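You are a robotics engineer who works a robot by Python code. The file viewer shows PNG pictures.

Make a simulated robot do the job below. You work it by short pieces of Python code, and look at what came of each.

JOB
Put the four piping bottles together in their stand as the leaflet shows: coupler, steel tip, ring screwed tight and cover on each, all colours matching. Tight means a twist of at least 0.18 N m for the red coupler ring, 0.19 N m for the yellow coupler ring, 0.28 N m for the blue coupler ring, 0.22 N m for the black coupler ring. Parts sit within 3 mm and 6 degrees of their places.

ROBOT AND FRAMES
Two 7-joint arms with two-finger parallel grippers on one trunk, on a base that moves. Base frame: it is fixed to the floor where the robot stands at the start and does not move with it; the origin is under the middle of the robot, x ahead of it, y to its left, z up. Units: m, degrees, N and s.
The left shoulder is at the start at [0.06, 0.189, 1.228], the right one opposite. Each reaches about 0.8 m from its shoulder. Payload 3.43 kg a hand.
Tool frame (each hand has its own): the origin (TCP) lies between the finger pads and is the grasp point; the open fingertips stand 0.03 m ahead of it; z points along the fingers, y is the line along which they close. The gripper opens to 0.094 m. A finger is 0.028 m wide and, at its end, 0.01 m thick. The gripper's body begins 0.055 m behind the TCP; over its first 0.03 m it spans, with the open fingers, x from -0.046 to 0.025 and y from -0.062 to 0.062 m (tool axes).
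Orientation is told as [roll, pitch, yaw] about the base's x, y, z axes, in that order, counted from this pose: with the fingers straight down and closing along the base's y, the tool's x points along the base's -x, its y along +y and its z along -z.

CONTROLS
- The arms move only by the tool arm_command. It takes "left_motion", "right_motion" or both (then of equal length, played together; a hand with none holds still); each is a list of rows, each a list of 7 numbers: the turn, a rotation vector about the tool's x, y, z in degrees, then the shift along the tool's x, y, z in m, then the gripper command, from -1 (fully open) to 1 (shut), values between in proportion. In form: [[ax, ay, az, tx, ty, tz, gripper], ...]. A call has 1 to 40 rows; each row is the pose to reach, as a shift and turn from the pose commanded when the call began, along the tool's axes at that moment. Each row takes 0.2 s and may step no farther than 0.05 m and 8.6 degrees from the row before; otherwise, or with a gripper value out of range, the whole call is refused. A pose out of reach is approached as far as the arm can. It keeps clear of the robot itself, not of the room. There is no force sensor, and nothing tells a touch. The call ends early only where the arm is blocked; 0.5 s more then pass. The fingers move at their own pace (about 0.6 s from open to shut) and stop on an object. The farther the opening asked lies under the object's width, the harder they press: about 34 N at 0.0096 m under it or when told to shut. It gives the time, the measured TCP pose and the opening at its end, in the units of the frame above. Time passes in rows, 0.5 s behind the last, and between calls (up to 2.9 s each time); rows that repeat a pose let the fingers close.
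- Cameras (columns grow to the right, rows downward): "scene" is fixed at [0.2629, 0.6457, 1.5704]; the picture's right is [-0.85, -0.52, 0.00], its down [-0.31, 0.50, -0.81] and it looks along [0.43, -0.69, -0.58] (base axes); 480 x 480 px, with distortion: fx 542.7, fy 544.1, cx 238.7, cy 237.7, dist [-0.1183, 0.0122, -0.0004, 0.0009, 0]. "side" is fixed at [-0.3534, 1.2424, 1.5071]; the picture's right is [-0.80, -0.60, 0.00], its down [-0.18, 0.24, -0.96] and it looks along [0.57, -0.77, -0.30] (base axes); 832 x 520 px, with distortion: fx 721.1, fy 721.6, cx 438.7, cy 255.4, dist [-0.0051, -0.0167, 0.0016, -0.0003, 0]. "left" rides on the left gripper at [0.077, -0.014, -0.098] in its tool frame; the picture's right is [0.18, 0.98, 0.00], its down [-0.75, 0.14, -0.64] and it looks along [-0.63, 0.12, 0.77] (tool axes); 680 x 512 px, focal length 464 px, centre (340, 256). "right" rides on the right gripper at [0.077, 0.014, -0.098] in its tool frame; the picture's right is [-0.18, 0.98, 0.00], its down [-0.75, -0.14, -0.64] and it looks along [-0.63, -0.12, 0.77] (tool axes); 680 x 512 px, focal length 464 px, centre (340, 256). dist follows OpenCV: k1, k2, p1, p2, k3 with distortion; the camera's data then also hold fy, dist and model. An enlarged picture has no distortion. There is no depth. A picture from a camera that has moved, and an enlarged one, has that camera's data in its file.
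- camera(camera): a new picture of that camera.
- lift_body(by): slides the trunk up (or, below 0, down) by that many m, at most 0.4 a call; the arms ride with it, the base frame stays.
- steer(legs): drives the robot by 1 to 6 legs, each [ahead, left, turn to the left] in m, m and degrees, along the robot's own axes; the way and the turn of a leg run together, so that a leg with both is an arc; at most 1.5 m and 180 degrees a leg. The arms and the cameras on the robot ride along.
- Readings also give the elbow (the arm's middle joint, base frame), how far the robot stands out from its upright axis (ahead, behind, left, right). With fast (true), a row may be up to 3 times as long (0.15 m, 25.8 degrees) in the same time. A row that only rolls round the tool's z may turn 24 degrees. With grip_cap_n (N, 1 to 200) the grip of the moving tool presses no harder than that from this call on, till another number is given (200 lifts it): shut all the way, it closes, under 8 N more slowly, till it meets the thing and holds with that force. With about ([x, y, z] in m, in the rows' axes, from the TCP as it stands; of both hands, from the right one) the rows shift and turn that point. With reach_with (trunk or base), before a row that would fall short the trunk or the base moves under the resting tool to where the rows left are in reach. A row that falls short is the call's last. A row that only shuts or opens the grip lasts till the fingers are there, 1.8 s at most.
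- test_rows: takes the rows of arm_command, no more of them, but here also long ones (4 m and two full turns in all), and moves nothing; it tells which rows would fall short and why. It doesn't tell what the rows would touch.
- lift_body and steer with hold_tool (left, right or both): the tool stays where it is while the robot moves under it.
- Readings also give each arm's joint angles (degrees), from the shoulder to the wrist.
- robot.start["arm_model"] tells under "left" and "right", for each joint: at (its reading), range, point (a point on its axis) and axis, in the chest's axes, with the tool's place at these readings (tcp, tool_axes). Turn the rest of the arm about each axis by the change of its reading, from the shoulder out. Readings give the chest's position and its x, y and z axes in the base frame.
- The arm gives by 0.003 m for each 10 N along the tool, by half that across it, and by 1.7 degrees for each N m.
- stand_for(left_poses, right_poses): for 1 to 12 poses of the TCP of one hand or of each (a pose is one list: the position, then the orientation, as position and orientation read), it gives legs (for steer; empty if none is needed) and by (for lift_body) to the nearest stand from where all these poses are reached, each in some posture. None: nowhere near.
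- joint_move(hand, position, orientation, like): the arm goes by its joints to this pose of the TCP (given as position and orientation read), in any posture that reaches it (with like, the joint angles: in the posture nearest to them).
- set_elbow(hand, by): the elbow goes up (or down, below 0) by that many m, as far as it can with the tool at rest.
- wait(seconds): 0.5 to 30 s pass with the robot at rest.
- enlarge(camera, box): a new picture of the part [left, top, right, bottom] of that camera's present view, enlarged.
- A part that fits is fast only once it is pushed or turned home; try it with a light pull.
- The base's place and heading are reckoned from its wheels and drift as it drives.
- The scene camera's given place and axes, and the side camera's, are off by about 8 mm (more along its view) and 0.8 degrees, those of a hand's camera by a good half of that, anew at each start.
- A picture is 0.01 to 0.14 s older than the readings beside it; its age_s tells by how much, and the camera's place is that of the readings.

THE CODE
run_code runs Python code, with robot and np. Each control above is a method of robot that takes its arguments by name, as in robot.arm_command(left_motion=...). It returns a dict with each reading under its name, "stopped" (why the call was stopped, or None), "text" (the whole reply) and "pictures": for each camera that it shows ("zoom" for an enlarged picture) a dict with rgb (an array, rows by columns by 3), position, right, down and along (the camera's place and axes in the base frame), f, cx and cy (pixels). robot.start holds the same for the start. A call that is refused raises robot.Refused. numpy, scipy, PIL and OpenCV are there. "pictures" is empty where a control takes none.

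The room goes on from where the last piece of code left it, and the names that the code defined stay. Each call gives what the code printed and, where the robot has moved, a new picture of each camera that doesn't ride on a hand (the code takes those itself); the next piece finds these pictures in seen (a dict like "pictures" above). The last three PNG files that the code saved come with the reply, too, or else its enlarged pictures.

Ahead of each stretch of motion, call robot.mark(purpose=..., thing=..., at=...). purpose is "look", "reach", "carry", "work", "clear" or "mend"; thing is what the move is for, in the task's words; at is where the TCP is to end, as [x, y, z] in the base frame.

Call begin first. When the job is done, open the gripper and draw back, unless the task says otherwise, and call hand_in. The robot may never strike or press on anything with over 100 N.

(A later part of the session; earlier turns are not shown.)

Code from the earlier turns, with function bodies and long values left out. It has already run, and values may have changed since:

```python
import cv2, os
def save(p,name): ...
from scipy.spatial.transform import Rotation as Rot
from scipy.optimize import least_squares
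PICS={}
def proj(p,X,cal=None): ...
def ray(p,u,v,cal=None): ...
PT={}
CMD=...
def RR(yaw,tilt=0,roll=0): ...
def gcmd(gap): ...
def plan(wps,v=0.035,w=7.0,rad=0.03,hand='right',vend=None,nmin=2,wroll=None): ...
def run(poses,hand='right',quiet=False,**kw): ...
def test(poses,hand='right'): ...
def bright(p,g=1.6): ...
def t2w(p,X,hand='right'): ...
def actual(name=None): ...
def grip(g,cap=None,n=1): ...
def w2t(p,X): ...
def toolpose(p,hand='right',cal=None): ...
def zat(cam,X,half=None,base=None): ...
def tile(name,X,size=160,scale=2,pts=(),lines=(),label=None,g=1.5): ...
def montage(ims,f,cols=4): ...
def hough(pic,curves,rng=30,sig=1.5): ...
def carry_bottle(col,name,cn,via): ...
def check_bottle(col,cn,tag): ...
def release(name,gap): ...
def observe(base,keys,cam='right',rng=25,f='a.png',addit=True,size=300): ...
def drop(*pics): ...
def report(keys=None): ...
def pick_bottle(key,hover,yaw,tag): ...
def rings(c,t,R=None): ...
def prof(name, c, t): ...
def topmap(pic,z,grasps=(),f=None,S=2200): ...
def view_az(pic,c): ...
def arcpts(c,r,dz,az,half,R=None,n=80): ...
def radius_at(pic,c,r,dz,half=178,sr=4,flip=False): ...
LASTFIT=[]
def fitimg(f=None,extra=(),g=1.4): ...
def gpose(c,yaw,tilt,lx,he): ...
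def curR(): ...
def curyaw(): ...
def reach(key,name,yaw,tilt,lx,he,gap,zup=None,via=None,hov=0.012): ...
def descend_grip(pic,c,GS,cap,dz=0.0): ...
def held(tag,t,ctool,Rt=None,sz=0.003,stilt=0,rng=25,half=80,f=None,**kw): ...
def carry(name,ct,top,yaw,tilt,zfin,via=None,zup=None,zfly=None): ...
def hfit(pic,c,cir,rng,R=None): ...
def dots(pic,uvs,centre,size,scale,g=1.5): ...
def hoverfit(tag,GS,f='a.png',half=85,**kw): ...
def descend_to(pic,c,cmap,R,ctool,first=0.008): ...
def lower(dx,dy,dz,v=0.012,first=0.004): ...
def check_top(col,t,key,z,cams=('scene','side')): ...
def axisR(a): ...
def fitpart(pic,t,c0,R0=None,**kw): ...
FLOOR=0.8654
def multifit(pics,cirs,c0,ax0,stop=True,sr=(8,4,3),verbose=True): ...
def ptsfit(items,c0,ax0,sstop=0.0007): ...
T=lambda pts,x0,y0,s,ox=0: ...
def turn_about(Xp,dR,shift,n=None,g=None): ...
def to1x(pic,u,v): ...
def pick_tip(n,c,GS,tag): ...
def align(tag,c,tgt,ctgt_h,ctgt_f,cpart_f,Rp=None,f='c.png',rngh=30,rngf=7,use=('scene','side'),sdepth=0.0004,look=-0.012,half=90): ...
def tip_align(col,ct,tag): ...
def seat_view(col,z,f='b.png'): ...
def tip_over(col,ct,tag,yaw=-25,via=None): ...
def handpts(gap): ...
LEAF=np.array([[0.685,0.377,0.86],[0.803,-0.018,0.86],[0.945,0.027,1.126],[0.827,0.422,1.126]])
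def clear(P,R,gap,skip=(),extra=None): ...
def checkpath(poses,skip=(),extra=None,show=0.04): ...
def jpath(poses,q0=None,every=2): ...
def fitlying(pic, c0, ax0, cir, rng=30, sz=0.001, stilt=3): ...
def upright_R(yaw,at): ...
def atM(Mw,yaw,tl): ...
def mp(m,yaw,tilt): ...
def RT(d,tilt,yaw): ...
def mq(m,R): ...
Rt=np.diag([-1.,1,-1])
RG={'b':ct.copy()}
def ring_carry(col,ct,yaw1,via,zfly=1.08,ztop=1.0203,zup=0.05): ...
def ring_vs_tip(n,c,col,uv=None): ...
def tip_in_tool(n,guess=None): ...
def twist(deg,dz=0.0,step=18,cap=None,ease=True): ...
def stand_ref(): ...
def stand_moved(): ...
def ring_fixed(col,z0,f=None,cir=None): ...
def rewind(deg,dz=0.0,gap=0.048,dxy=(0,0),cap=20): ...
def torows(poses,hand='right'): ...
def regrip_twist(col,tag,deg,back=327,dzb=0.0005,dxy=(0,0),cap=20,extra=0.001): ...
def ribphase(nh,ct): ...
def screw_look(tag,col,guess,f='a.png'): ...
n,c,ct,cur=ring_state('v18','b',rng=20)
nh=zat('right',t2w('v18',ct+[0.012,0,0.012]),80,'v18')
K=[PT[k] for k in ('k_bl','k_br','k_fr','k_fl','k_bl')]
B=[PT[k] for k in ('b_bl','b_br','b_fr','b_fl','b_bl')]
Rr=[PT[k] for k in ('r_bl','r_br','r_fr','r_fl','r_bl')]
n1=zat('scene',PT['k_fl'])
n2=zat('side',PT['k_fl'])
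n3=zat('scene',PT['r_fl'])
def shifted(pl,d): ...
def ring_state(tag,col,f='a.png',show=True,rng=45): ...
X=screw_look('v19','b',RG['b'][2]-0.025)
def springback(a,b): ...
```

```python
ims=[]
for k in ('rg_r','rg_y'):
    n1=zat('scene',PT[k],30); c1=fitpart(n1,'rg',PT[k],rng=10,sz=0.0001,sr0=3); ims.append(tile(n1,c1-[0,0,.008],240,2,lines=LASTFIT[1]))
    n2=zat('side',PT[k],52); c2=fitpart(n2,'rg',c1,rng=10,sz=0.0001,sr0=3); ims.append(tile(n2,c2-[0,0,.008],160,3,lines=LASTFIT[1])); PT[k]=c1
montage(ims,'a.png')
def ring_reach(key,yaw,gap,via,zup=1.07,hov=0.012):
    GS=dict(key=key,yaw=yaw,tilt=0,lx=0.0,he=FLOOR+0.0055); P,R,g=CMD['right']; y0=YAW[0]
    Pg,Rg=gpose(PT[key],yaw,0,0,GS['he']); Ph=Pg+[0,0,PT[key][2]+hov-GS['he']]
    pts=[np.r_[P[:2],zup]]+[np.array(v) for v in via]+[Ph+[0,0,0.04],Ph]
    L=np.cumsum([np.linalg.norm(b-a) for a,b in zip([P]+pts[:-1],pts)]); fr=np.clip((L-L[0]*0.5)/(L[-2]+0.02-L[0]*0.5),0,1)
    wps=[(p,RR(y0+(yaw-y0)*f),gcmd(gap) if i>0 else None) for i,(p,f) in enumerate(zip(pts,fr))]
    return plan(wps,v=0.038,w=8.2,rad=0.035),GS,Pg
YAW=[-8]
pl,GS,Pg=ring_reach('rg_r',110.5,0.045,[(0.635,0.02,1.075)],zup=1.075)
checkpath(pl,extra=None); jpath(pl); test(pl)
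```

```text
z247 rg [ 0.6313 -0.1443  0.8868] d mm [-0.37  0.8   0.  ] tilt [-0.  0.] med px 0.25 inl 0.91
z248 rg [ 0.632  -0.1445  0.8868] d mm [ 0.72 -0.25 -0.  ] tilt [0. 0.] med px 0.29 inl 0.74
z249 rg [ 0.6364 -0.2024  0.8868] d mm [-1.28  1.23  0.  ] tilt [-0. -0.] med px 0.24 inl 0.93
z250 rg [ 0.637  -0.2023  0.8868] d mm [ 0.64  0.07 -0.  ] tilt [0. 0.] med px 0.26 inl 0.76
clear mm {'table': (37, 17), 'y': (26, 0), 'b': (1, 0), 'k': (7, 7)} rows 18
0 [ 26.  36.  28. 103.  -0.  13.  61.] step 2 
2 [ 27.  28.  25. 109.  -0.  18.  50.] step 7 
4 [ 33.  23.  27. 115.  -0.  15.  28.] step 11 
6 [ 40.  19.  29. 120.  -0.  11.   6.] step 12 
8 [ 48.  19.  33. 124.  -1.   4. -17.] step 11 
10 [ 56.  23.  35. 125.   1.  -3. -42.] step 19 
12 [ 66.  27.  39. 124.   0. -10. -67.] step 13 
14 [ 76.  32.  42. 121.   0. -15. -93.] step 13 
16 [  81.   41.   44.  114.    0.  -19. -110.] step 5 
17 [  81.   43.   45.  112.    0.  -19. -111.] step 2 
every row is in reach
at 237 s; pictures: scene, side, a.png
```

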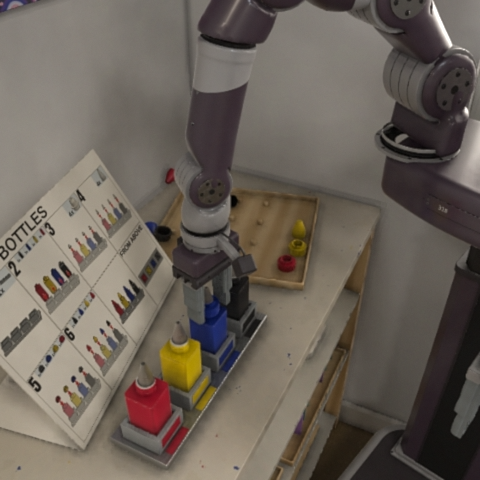

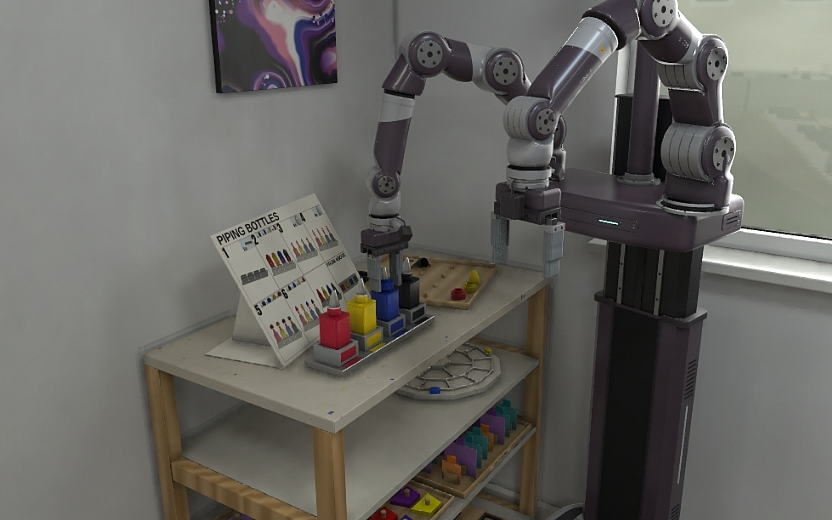

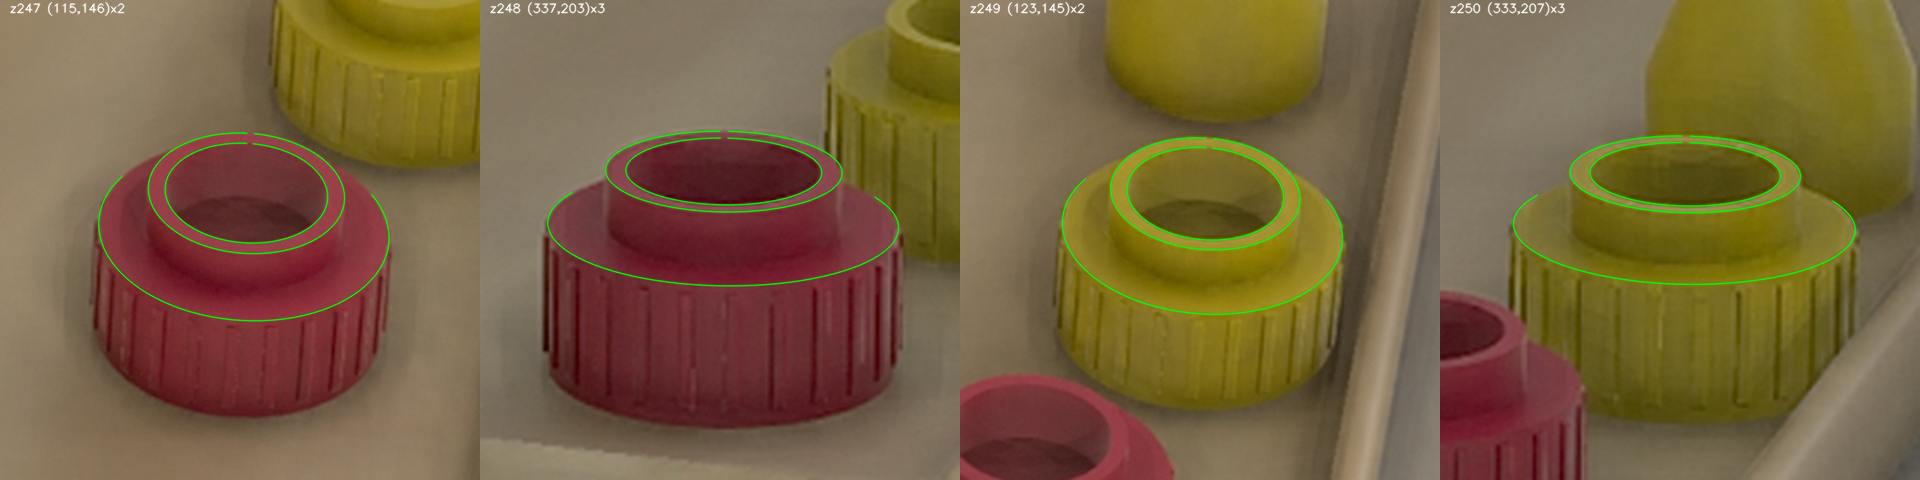

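```python
robot.mark(purpose='reach',thing='red coupler ring',at=[float(v) for v in Pg])
run(pl); YAW[0]=110.5
n,c=hoverfit('v20',GS)
save(bright(PICS['v20'],1.4),'b.png')
ring_fixed('b',0.9965,'c.png');
```

```text
t 241.2 cmd [ 0.6313 -0.1443  0.9288] [  0.    0.  110.5] err mm [-0.4  1.8 -0.5] deg [ 0.05  0.44 -0.2 ] gap 0.0446 q [80.8, 40.5, 46.6, 110.9, -0.2, -17.6, -110.5] cz 1.3086
z251 rg [ 0.6319 -0.1435  0.8874] d mm [0.53 0.77 0.63] tilt [ 0. -0.] med px 0.3 inl 0.89
scene ring z 0.9954 tip z 1.0196  tip over ring 24.22
side ring z 0.9963 tip z 1.0205  tip over ring 24.21
tri ring [0.6249 0.1405 0.9967] tip [0.6252 0.1407 1.0209]
at 241 s; pictures: scene, side, a.png, b.png, c.png
```

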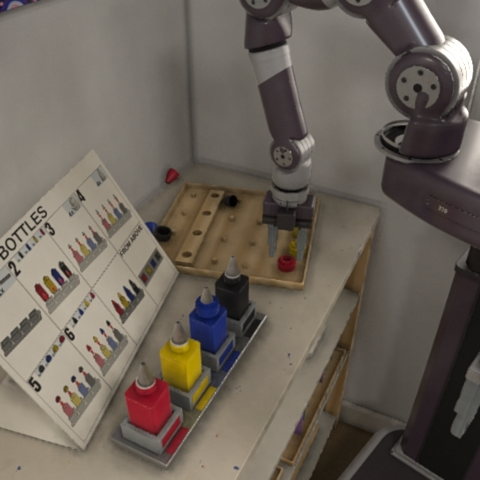

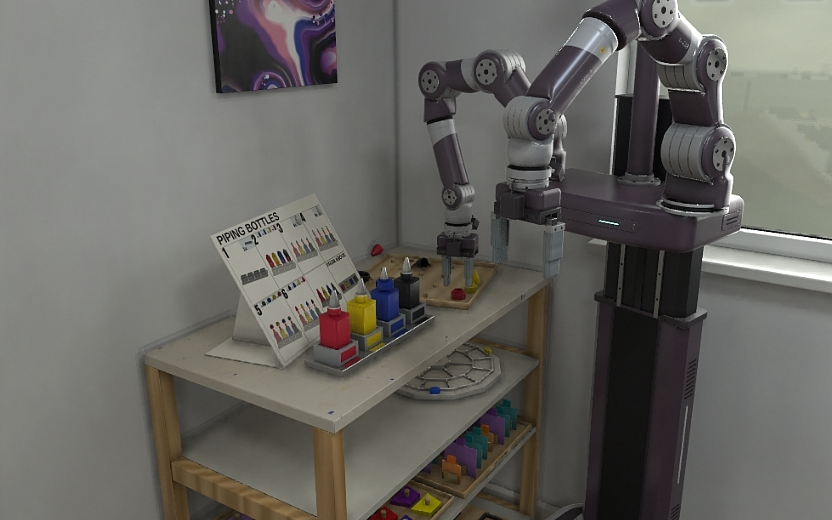

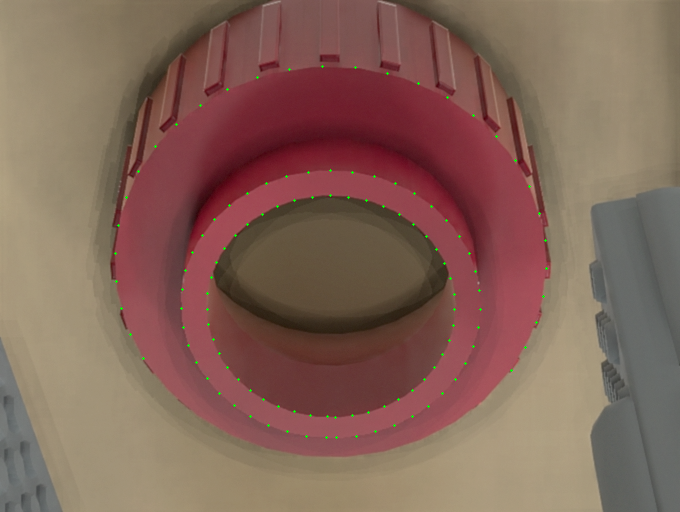

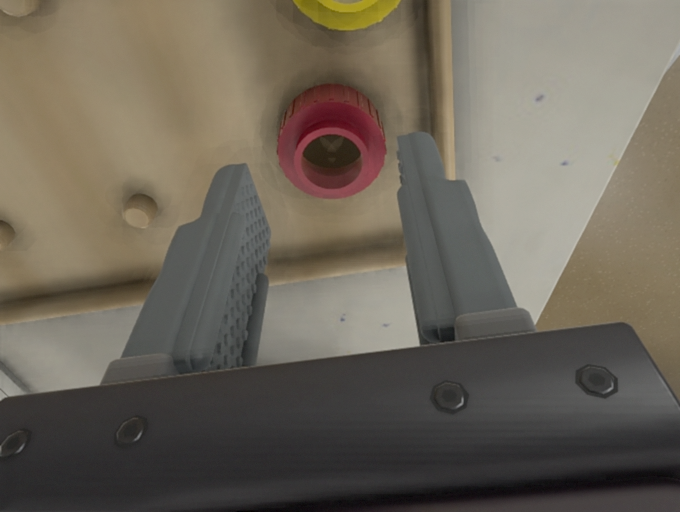

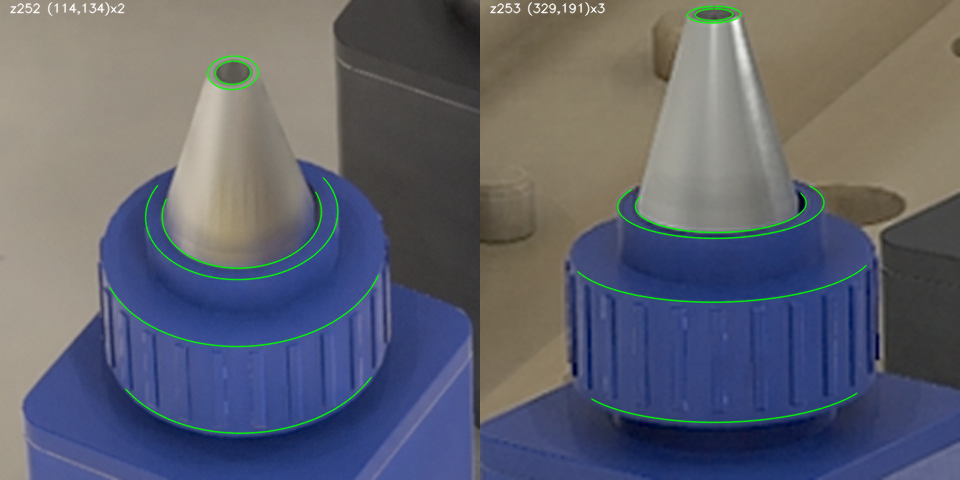

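```python
descend_grip(n,c,GS,14)
grip(1.0,14)
n,c,ct=held('v21','rg',[0,0,0.014],Rt,stilt=2,f='a.png'); RG['r']=ct.copy()
pl,Pt=ring_carry('r',ct,232,[(0.632,-0.04,1.07),(0.62,0.14,1.085)],zfly=1.085,zup=0.07)
checkpath(pl,extra=[[0,0,0.035]],skip='r'); jpath(pl,every=3); test(pl)
```

```text
move mm [ -0.5   -3.13 -27.95]
t 242.5 cmd [ 0.6313 -0.1443  0.9009] [  0.    0.  110.5] err mm [-0.1 -1.4  0.6] deg [ 0.08  0.35 -0.1 ] gap 0.0446 q [81.8, 46.2, 47.6, 105.8, -0.2, -19.1, -111.4] cz 1.3086
t 243.5 cmd [ 0.6313 -0.1443  0.9009] [  0.    0.  110.5] err mm [-0.3 -1.   0.6] deg [-0.16  0.15  0.4 ] gap 0.0367 q [81.5, 46.1, 47.9, 105.9, 0.4, -19.7, -112.2] cz 1.3086
z254 rg [ 0.6325 -0.1428  0.888 ] d mm [-0.32  1.22 -0.22] tilt [-0.3  0.6] med px 0.3 inl 0.92
in tool mm [-1.25 -0.13 14.22]
clear mm {'table': (14, 0), 'y': (18, 14), 'b': (17, 12), 'k': (10, 9), 'trayparts': (0, 0)} rows 24
0 [  81.   45.   48.  107.    0.  -19. -112.] step 1 
3 [  75.   28.   43.  121.    0.  -12. -120.] step 5 
6 [  57.   16.   35.  127.   -2.    1. -122.] step 6 
9 [  38.   18.   30.  121.   -0.   11. -129.] step 6 
12 [  25.   26.   24.  108.   -0.   22. -139.] step 5 
15 [  17.   39.   17.   90.   -0.   34. -153.] step 6 
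18 [  13.   50.   11.   75.    0.   44. -165.] step 2 
21 [  13.   54.   12.   73.   -0.   40. -165.] step 2 
23 [  13.   56.   12.   73.   -0.   39. -165.] step 0 
every row is in reach
at 244 s; pictures: scene, side, a.png
```

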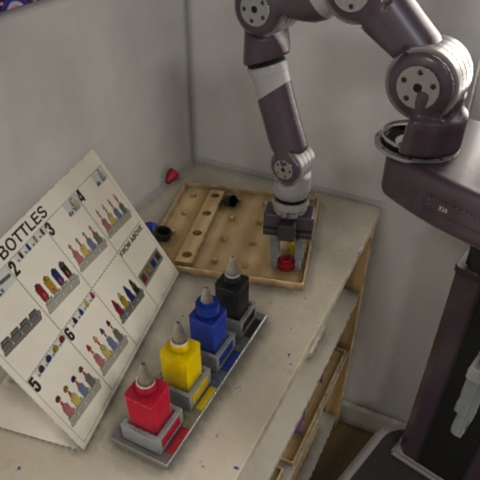

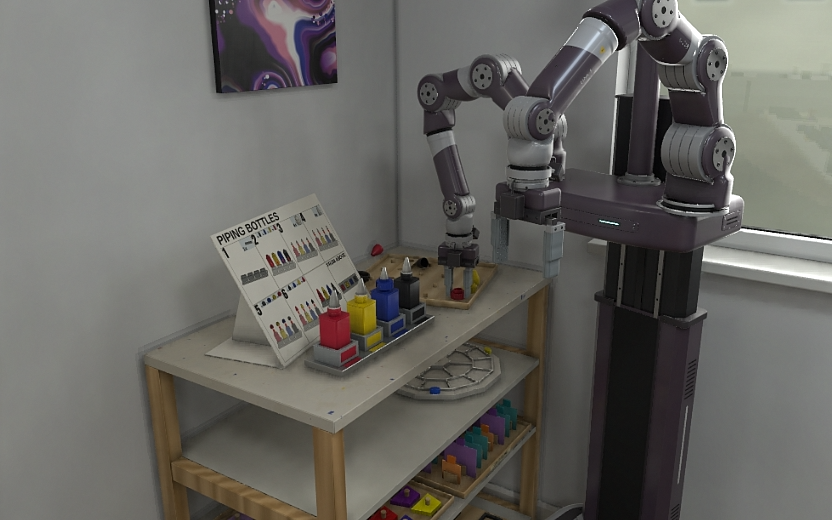

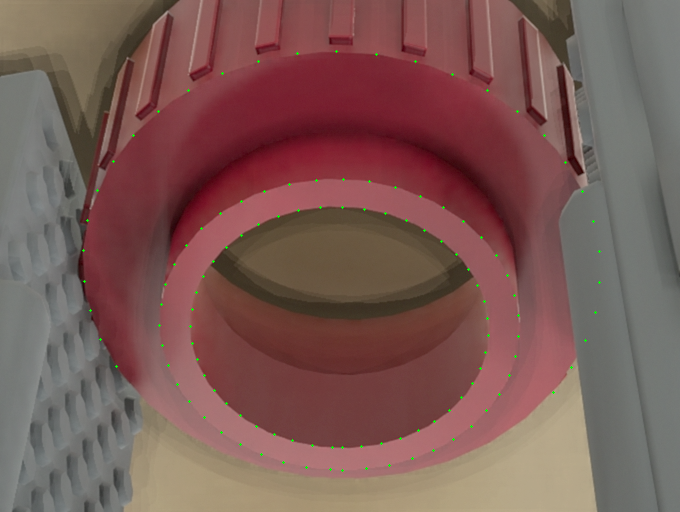

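```python
robot.mark(purpose='carry',thing='red coupler ring',at=[float(Pt[0]),float(Pt[1]),float(Pt[2]-0.016)])
run(pl); YAW[0]=232
def ring_hover(tag,col):
    n,c,ct=held(tag,'rg',RG[col],Rt,stilt=1,sz=0.001,rng=10); RG[col]=ct.copy(); RG['cur']=ct.copy(); cur=list(LASTFIT[1])
    t=ring_vs_tip(n,c,col); im=fitimg(extra=cur); cw=PT['t_'+col]+(c-t)
    n1=zat('scene',PT['t_'+col]-[0,0,.02]); n2=zat('side',PT['t_'+col]-[0,0,.02])
    montage([im,tile(n1,cw-[0,0,.02],256,2,lines=rings(cw,'rg')),tile(n2,cw-[0,0,.02],170,3,lines=rings(cw,'rg'))][:1],'a.png')
    montage([tile(n1,cw-[0,0,.02],256,2,lines=rings(cw,'rg')[2:]),tile(n2,cw-[0,0,.02],170,3,lines=rings(cw,'rg')[2:])],'b.png')
    return c-t
d=ring_hover('v22','r')
```

```text
t 248.6 cmd [0.6086 0.31   1.0345] [   0.    0. -128.] err mm [ 0.2 -0.8  1.2] deg [-0.02  0.14  0.1 ] gap 0.0367 q [13.3, 54.5, 12.9, 73.8, 0.2, 38.7, -165.1] cz 1.3087
z255 rg [0.6077 0.3088 1.0207] d mm [-0.   -0.04 -0.01] tilt [-0.1 -0.4] med px 0.5 inl 0.84
in tool mm [-1.28 -0.11 14.23]
z255 tp [0.607  0.3097 1.0213] d mm [-0.74  0.87  0.02] tilt [-0.  0.] med px 1.01 inl 0.5
ring-tip mm [ 0.74 -0.87 -0.64] in tool [-0.23  1.12  0.64]
at 249 s; pictures: scene, side, a.png, b.png
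```

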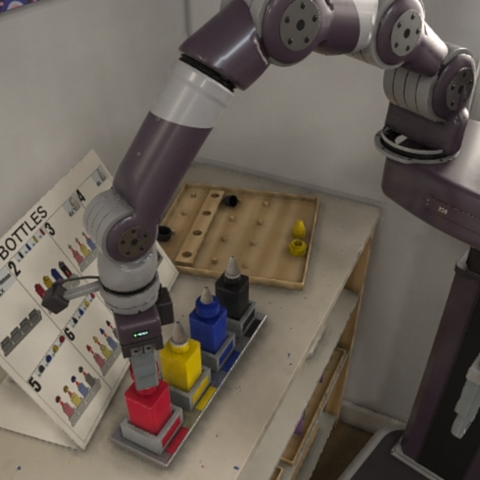

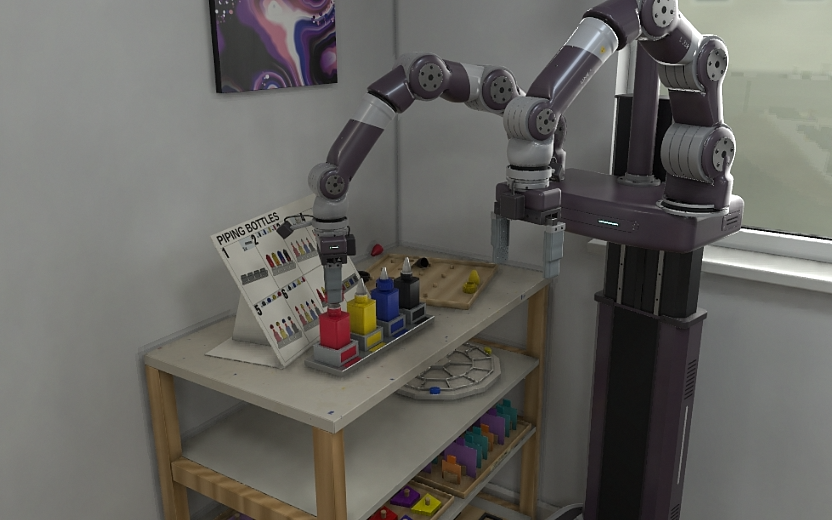

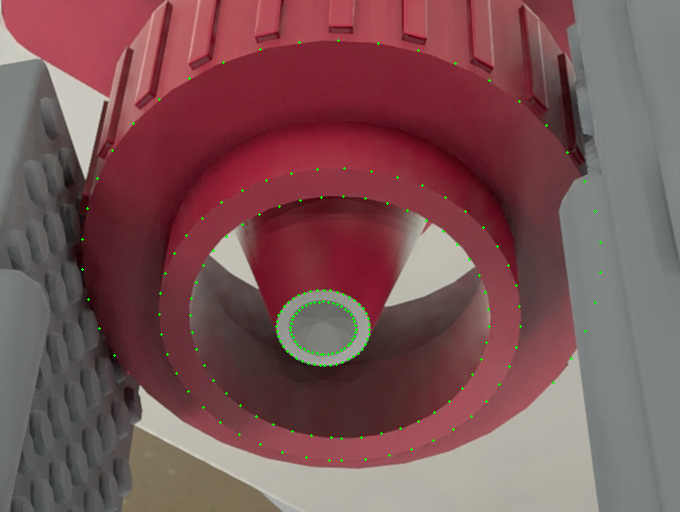

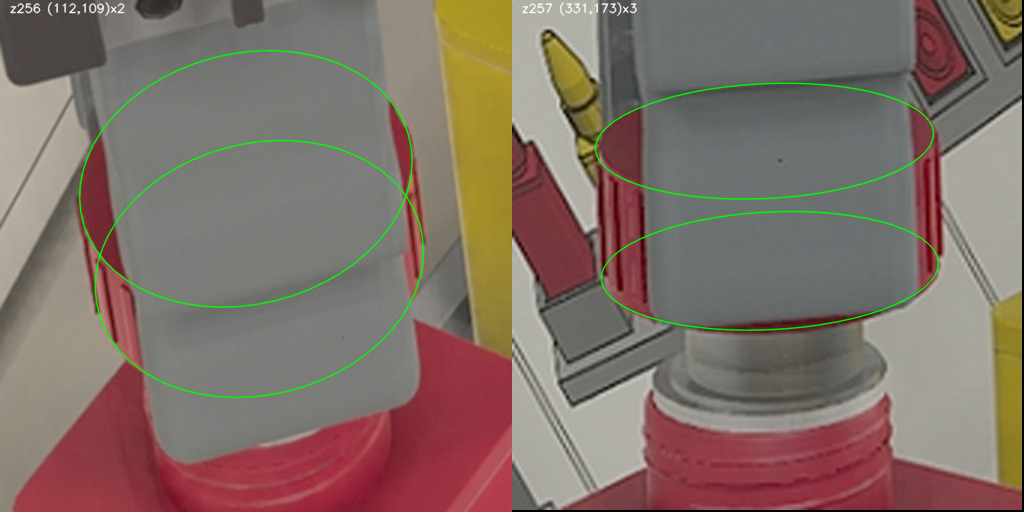

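```python
lower(-0.00015,0.00165,0.0180,v=0.007,first=0.003)
n,c,ct,cur=ring_state('v23','r'); X=tip_in_tool(n,ct[2]-0.016); over=(ct[2]-X[2])*1000; print('tip over ring',over.round(2),'tip in tool',(X*1000).round(2))
fitimg('c.png',extra=cur)
if 14.3<over<18 and abs(X[1])<0.0013:
    P=CMD['right'][0]; RG['cur']=ct.copy(); RG['r']=ct.copy()
    robot.mark(purpose='work',thing='red coupler ring',at=[float(P[0]),float(P[1]),float(P[2]-0.009)])
    run(twist(331,dz=0.0025,step=21))
    X=screw_look('v24','r',ct[2]-0.019)
```

```text
t 250.1 cmd [0.6084 0.3117 1.0165] [   0.    0. -128.] err mm [-1.2 -0.9  2.7] deg [0.18 0.24 0.1 ] gap 0.0367 q [13.3, 56.9, 13.0, 72.0, 0.5, 37.9, -165.3] cz 1.3079
z258 rg [0.6075 0.3115 1.0057] d mm [-0.01  0.01 -0.01] tilt [-0.3 -0.2] med px 0.27 inl 0.96
ring in tool [-1.28 -0.13 14.24] axis [ 0.003 -0.006 -1.   ]
tip over ring 16.71 tip in tool [-1.28 -0.23 -2.47]
t 254.0 cmd [0.6078 0.312  1.014 ] [  0.   0. -99.] err mm [-0.9 -1.   2.7] deg [-0.18  0.13  0.2 ] gap 0.0367 q [13.1, 56.3, 15.7, 69.4, 0.2, 38.7, 166.1] cz 1.3078
z259 rg [0.6069 0.31   1.0041] d mm [ 0.1  -0.04  0.15] tilt [-0.1  0.1] med px 0.25 inl 0.96
ring in tool [-1.3  -0.02 14.09] axis [ 0.002  0.001 -1.   ]
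tip in tool [-1.3  -0.45 -4.79] tip over ring 18.88
stand corner shift px (about 4 px a mm): [('scene', 0, 0, 1.0), ('side', 0, 0, 1.0)]
rib phase (-3.5, 0.34)
at 254 s; pictures: scene, side, c.png, a.png, b.png
```

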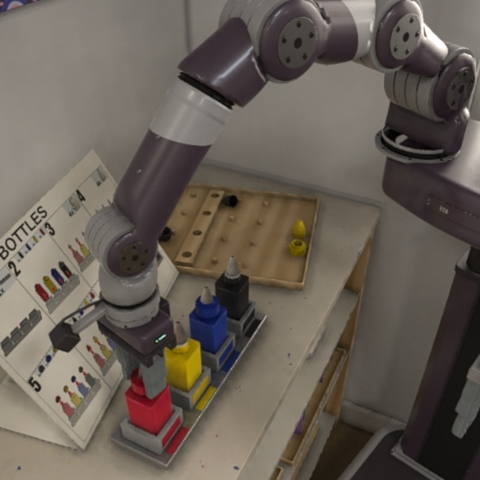

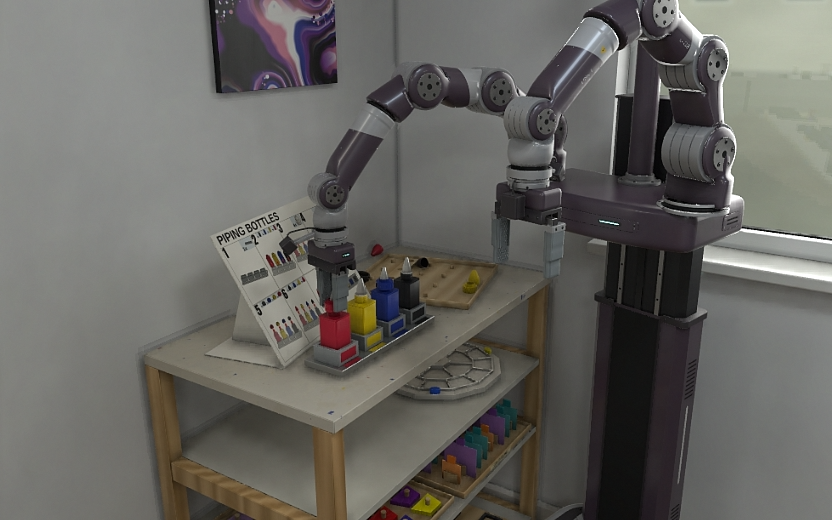

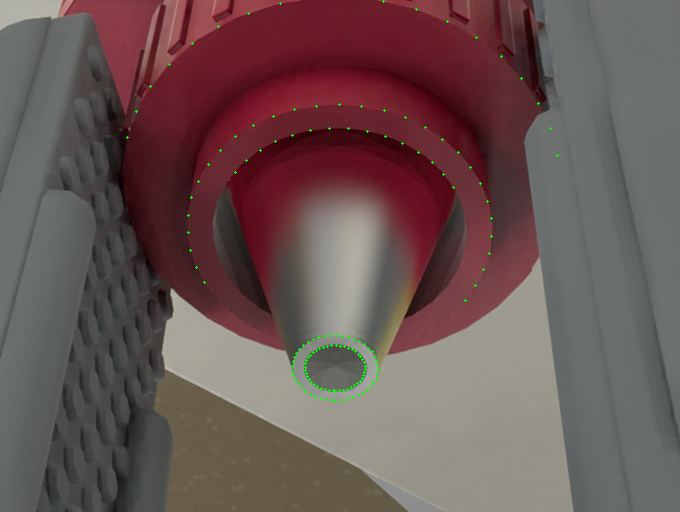

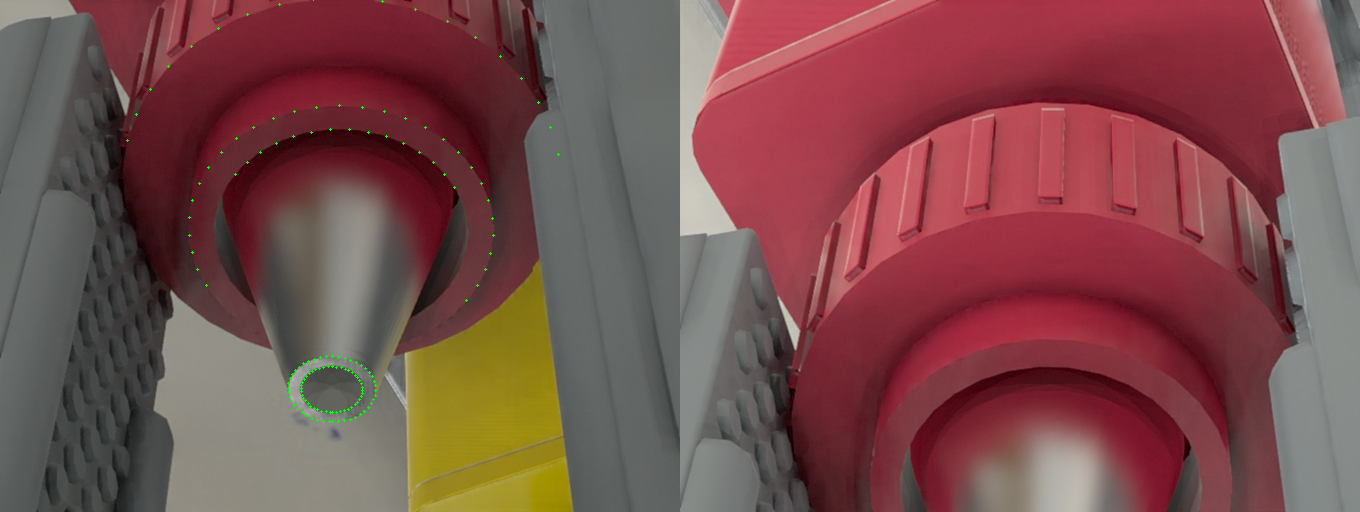

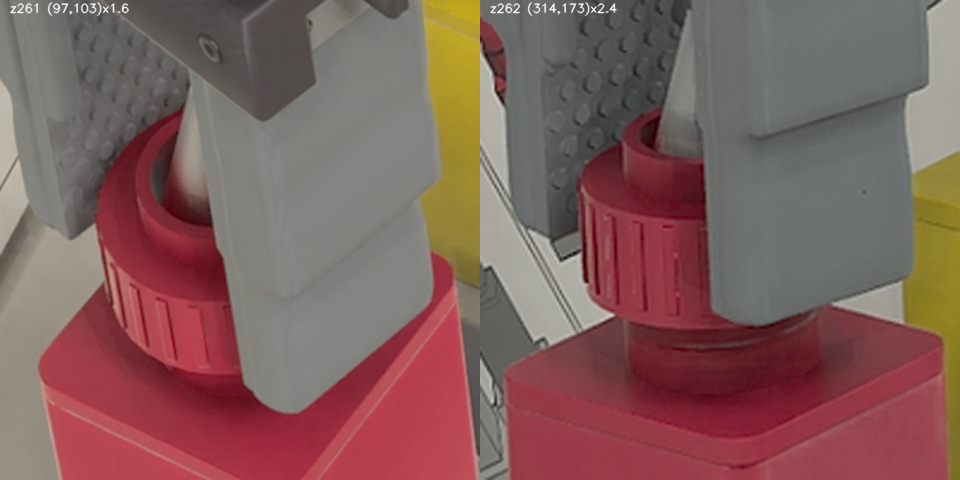

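```python
def stroke(col,back,deg,dzb,dz,cap,step=21):
    C0=[x if np.isscalar(x) else x.copy() for x in CMD['right']]
    P,R,g=C0; off=(R@np.r_[RG['cur'][:2],0])[:2]; RG['cur']=np.zeros(3)
    pl=rewind(back,dz=dzb,dxy=off); pl.append((pl[-1][0],pl[-1][1],1.0))
    CMD['right']=list(pl[-1]); pl+=twist(deg,dz=dz,step=step); CMD['right']=C0
    RG[col][:2]=0; return run(pl,grip_cap_n=cap)
stroke('r',332,332,0.0015,0.0037,14)
X=screw_look('v25','r',-0.0085)
```

```text
t 263.2 cmd [0.6075 0.3107 1.0118] [  0.   0. -99.] err mm [-0.8 -1.   0.2] deg [ 0.08 -0.11  0.2 ] gap 0.0367 q [13.0, 54.3, 20.3, 67.2, -0.2, 37.9, 166.6] cz 1.3088
z263 rg [0.6084 0.3091 1.0008] d mm [-0.16 -0.86  1.51] tilt [-0.1  0.2] med px 0.29 inl 0.9
ring in tool [-0.87 -0.02 12.73] axis [ 0.002  0.002 -1.   ]
tip in tool [-0.87 -0.38 -8.95] tip over ring 21.68
stand corner shift px (about 4 px a mm): [('scene', 0, 0, 1.0), ('side', 0, 0, 1.0)]
rib phase (-1.5, 0.35)
at 263 s; pictures: scene, side, a.png, b.png
```

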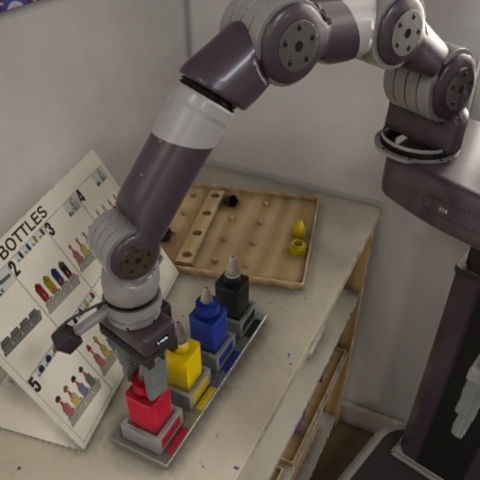

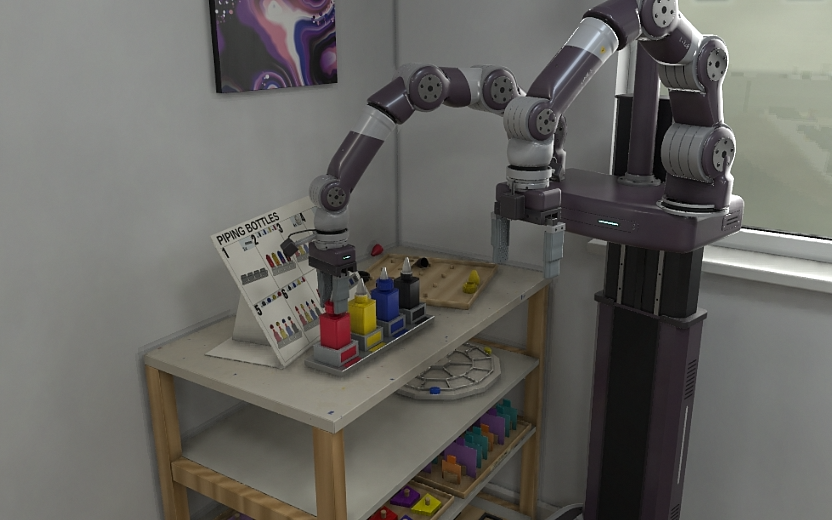

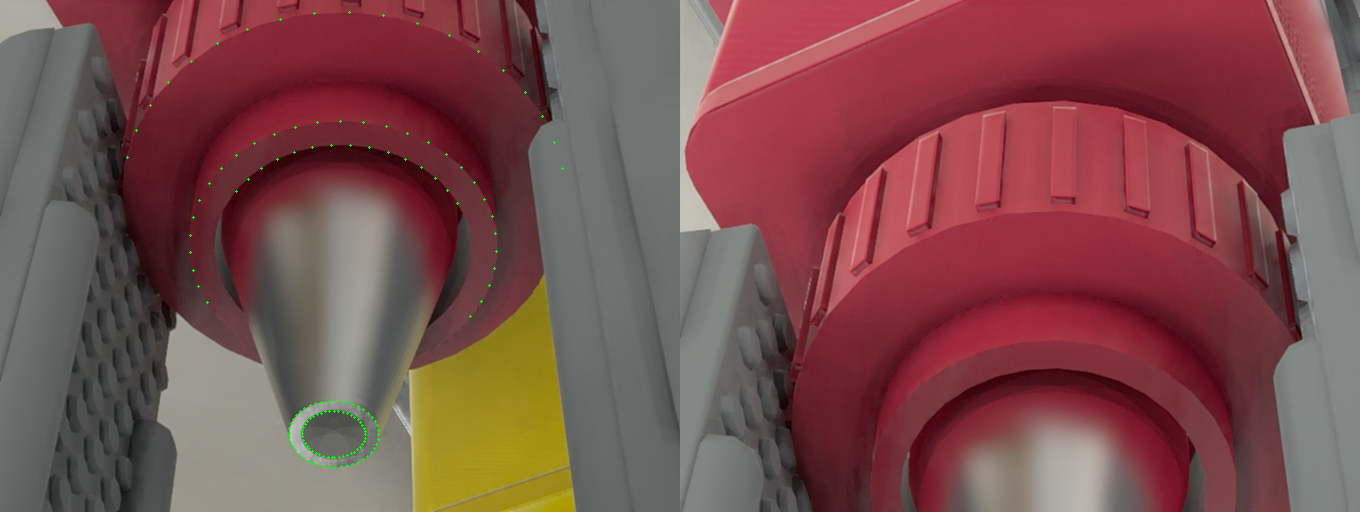

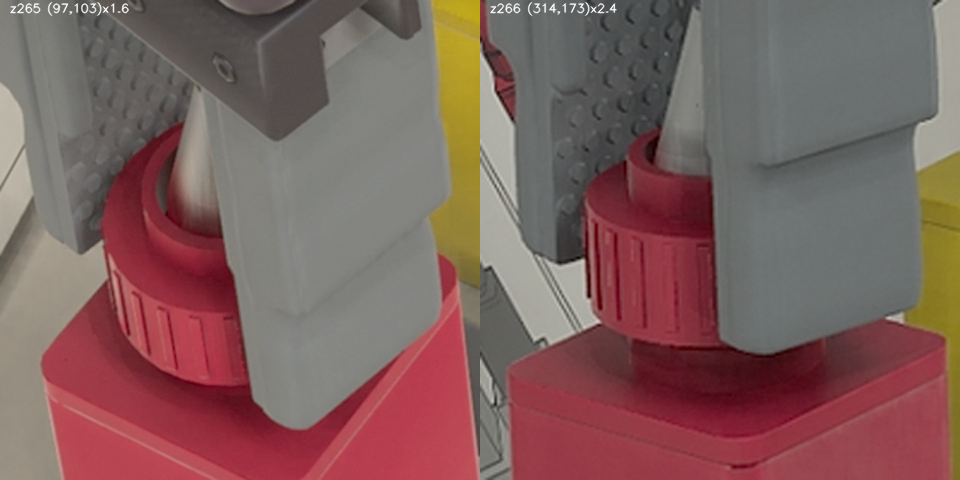

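```python
RG['r']=np.array([-0.0005,0,0.0127]); RG['cur']=np.array([-0.0004,0,0])
stroke('r',332,332,0.0005,0.0033,14)
X=screw_look('v26','r',-0.0115)
```

```text
t 272.4 cmd [0.6075 0.3103 1.009 ] [  0.   0. -99.] err mm [-0.7 -1.5 -0.2] deg [ 0.02  0.1  -0.  ] gap 0.0367 q [13.1, 53.9, 22.4, 65.3, 0.2, 38.2, 166.4] cz 1.3088
z267 rg [0.6069 0.3108 0.9971] d mm [-0.07 -0.28  0.55] tilt [-0.2  0. ] med px 0.27 inl 0.95
ring in tool [-0.29 -0.03 12.15] axis [ 0.004 -0.    -1.   ]
tip in tool [ -0.29  -0.08 -12.28] tip over ring 24.43
stand corner shift px (about 4 px a mm): [('scene', 0, 0, 1.0), ('side', 0, 0, 1.0)]
rib phase (0.7, 0.35)
at 272 s; pictures: scene, side, a.png, b.png
```

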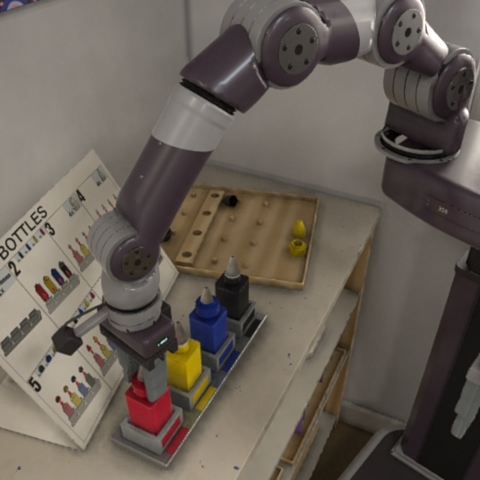

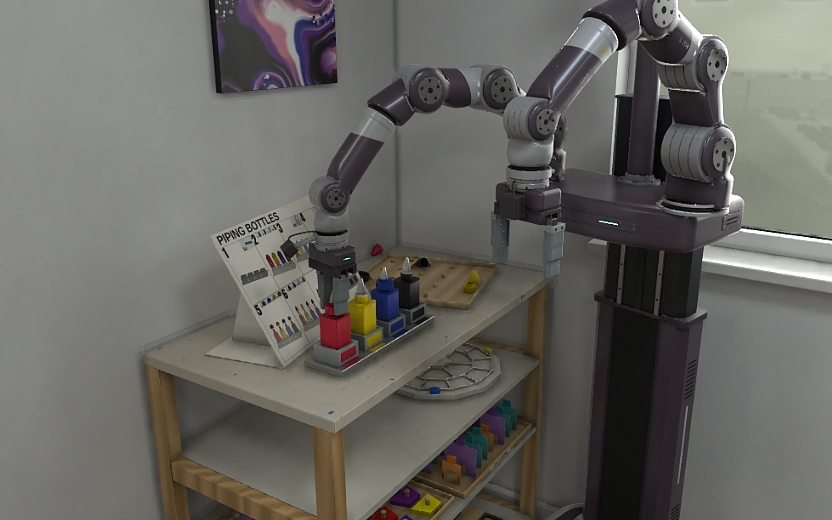

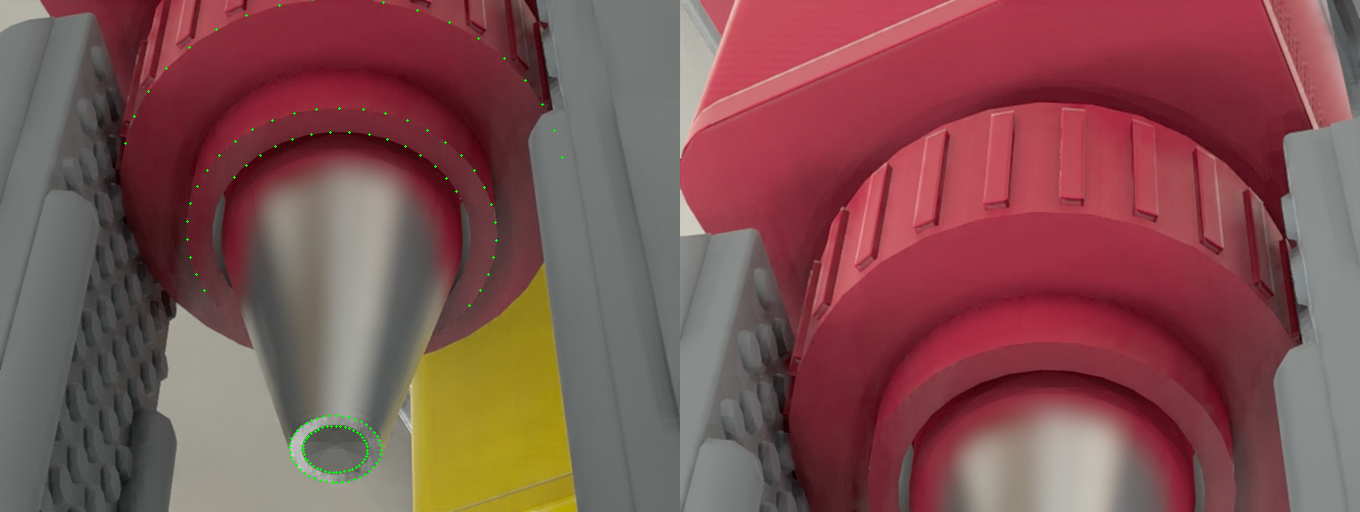

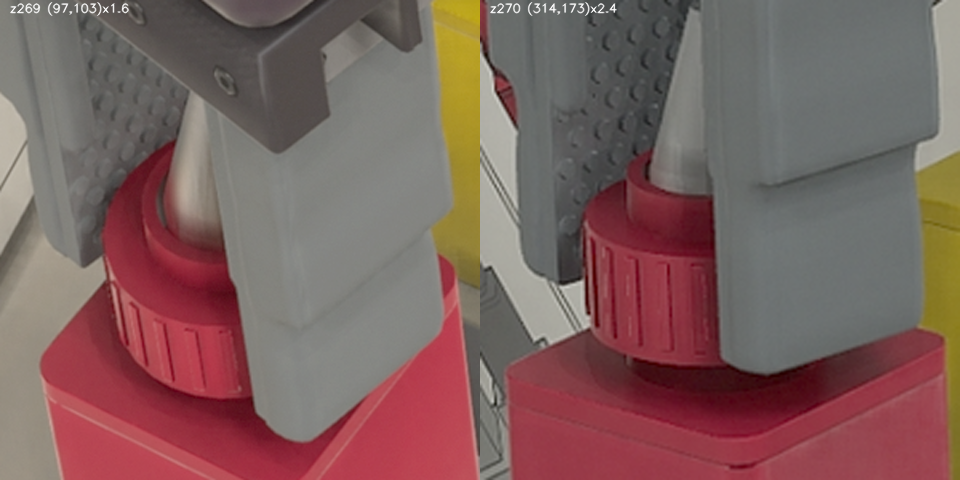

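```python
RG['r']=np.array([-0.0003,0,0.0122]); RG['cur']=np.array([-0.0002,0,0])
stroke('r',240,127,0.0005,0.0014,14,step=16)
X=screw_look('v27','r',-0.0125)
```

```text
t 279.1 cmd [0.6074 0.3101 1.0081] [ 0.  0. 14.] err mm [-1.9 -0.1 -0.2] deg [-0.41  0.41  0.7 ] gap 0.0356 q [13.1, 54.1, 22.9, 64.4, 0.3, 38.9, 52.5] cz 1.3088
z271 rg [0.6089 0.3111 0.9963] d mm [0.84 0.19 0.49] tilt [-0.1 -0.4] med px 0.33 inl 0.94
ring in tool [-0.85 -0.03 11.71] axis [ 0.006  0.003 -1.   ]
tip in tool [ -0.85  -0.09 -12.72] tip over ring 24.43
stand corner shift px (about 4 px a mm): [('scene', 0, 0, 1.0), ('side', 0, 0, 1.0)]
rib phase (-2.6, 0.32)
at 279 s; pictures: scene, side, a.png, b.png
```

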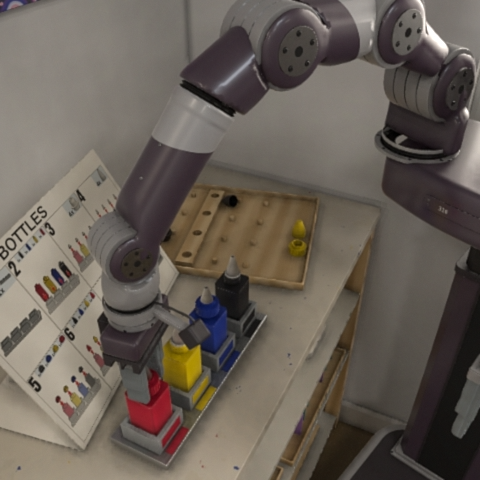

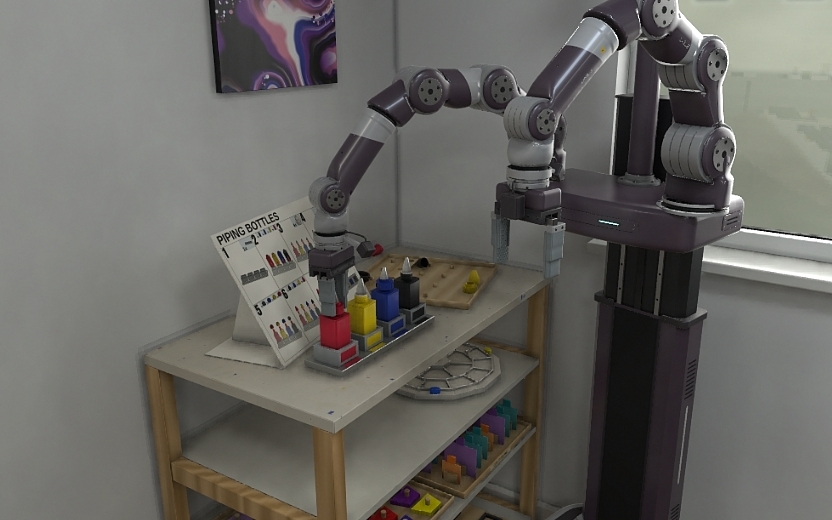

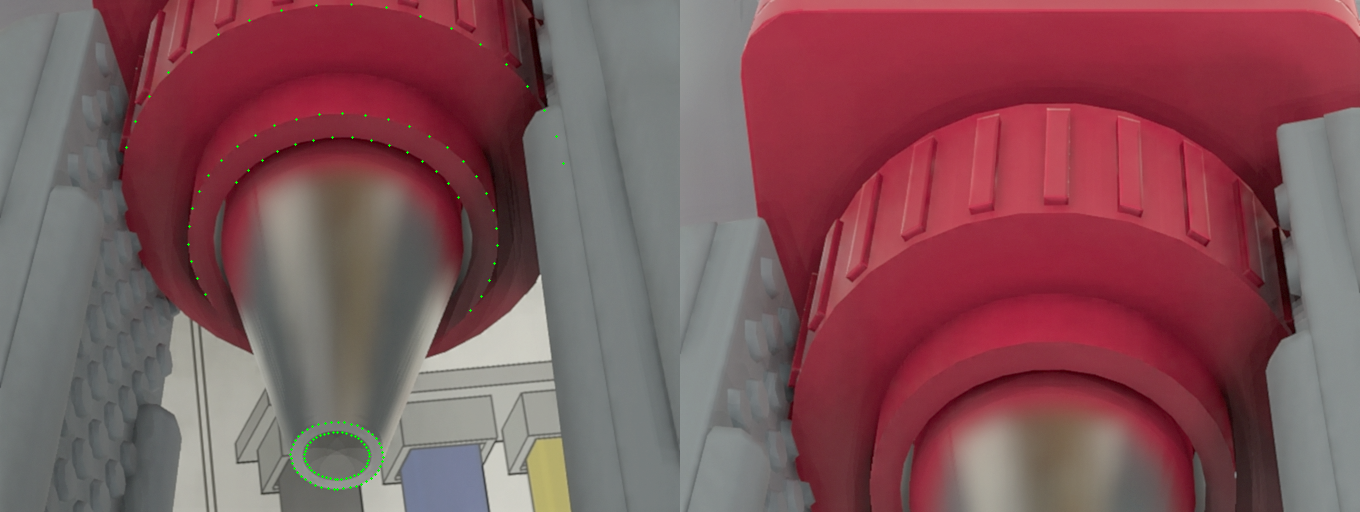

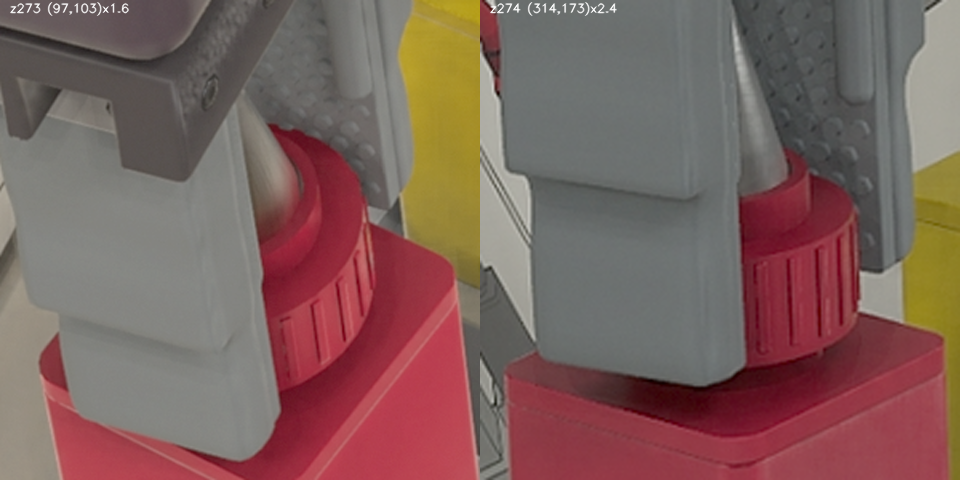

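```python
actual('w0'); release('red coupler ring',0.046); actual('w1'); springback('w0','w1')
YAW[0]=14
pl,GS,Pg=ring_reach('rg_y',20.5,0.046,[(0.635,0.01,1.08)],zup=1.08)
checkpath(pl,extra=None); jpath(pl,every=3); test(pl)
```

```text
t 279.7 cmd [0.6074 0.3101 1.0081] [ 0.  0. 14.] err mm [-1.6  0.1 -0.7] deg [-0.1  -0.02  0.2 ] gap 0.0459 q [13.0, 53.8, 23.1, 64.6, -0.1, 38.4, 53.5] cz 1.3088
hand moved: turn deg [ 0.13 -0.49 -0.67] shift mm [-0.45  1.28 -0.62] n 96 med px 0.65 => N m 0.39
clear mm {'table': (37, 19), 'r': (3, 0), 'y': (16, 5), 'b': (16, 6), 'k': (14, 10)} rows 20
0 [13. 54. 22. 64. -0. 40. 53.] step 1 
3 [15. 39. 25. 76. -0. 40. 51.] step 7 
6 [24. 23. 34. 96. -0. 26. 41.] step 6 
9 [ 37.  12.  40. 111.  -0.  16.  26.] step 6 
12 [ 56.  10.  47. 118.  -1.   5.   7.] step 7 
15 [ 80.  18.  53. 115.   1.  -6. -20.] step 8 
18 [ 96.  32.  57. 103.   0. -11. -36.] step 5 
19 [ 96.  33.  57. 101.   0. -12. -36.] step 2 
every row is in reach
at 280 s; pictures: scene, side
```

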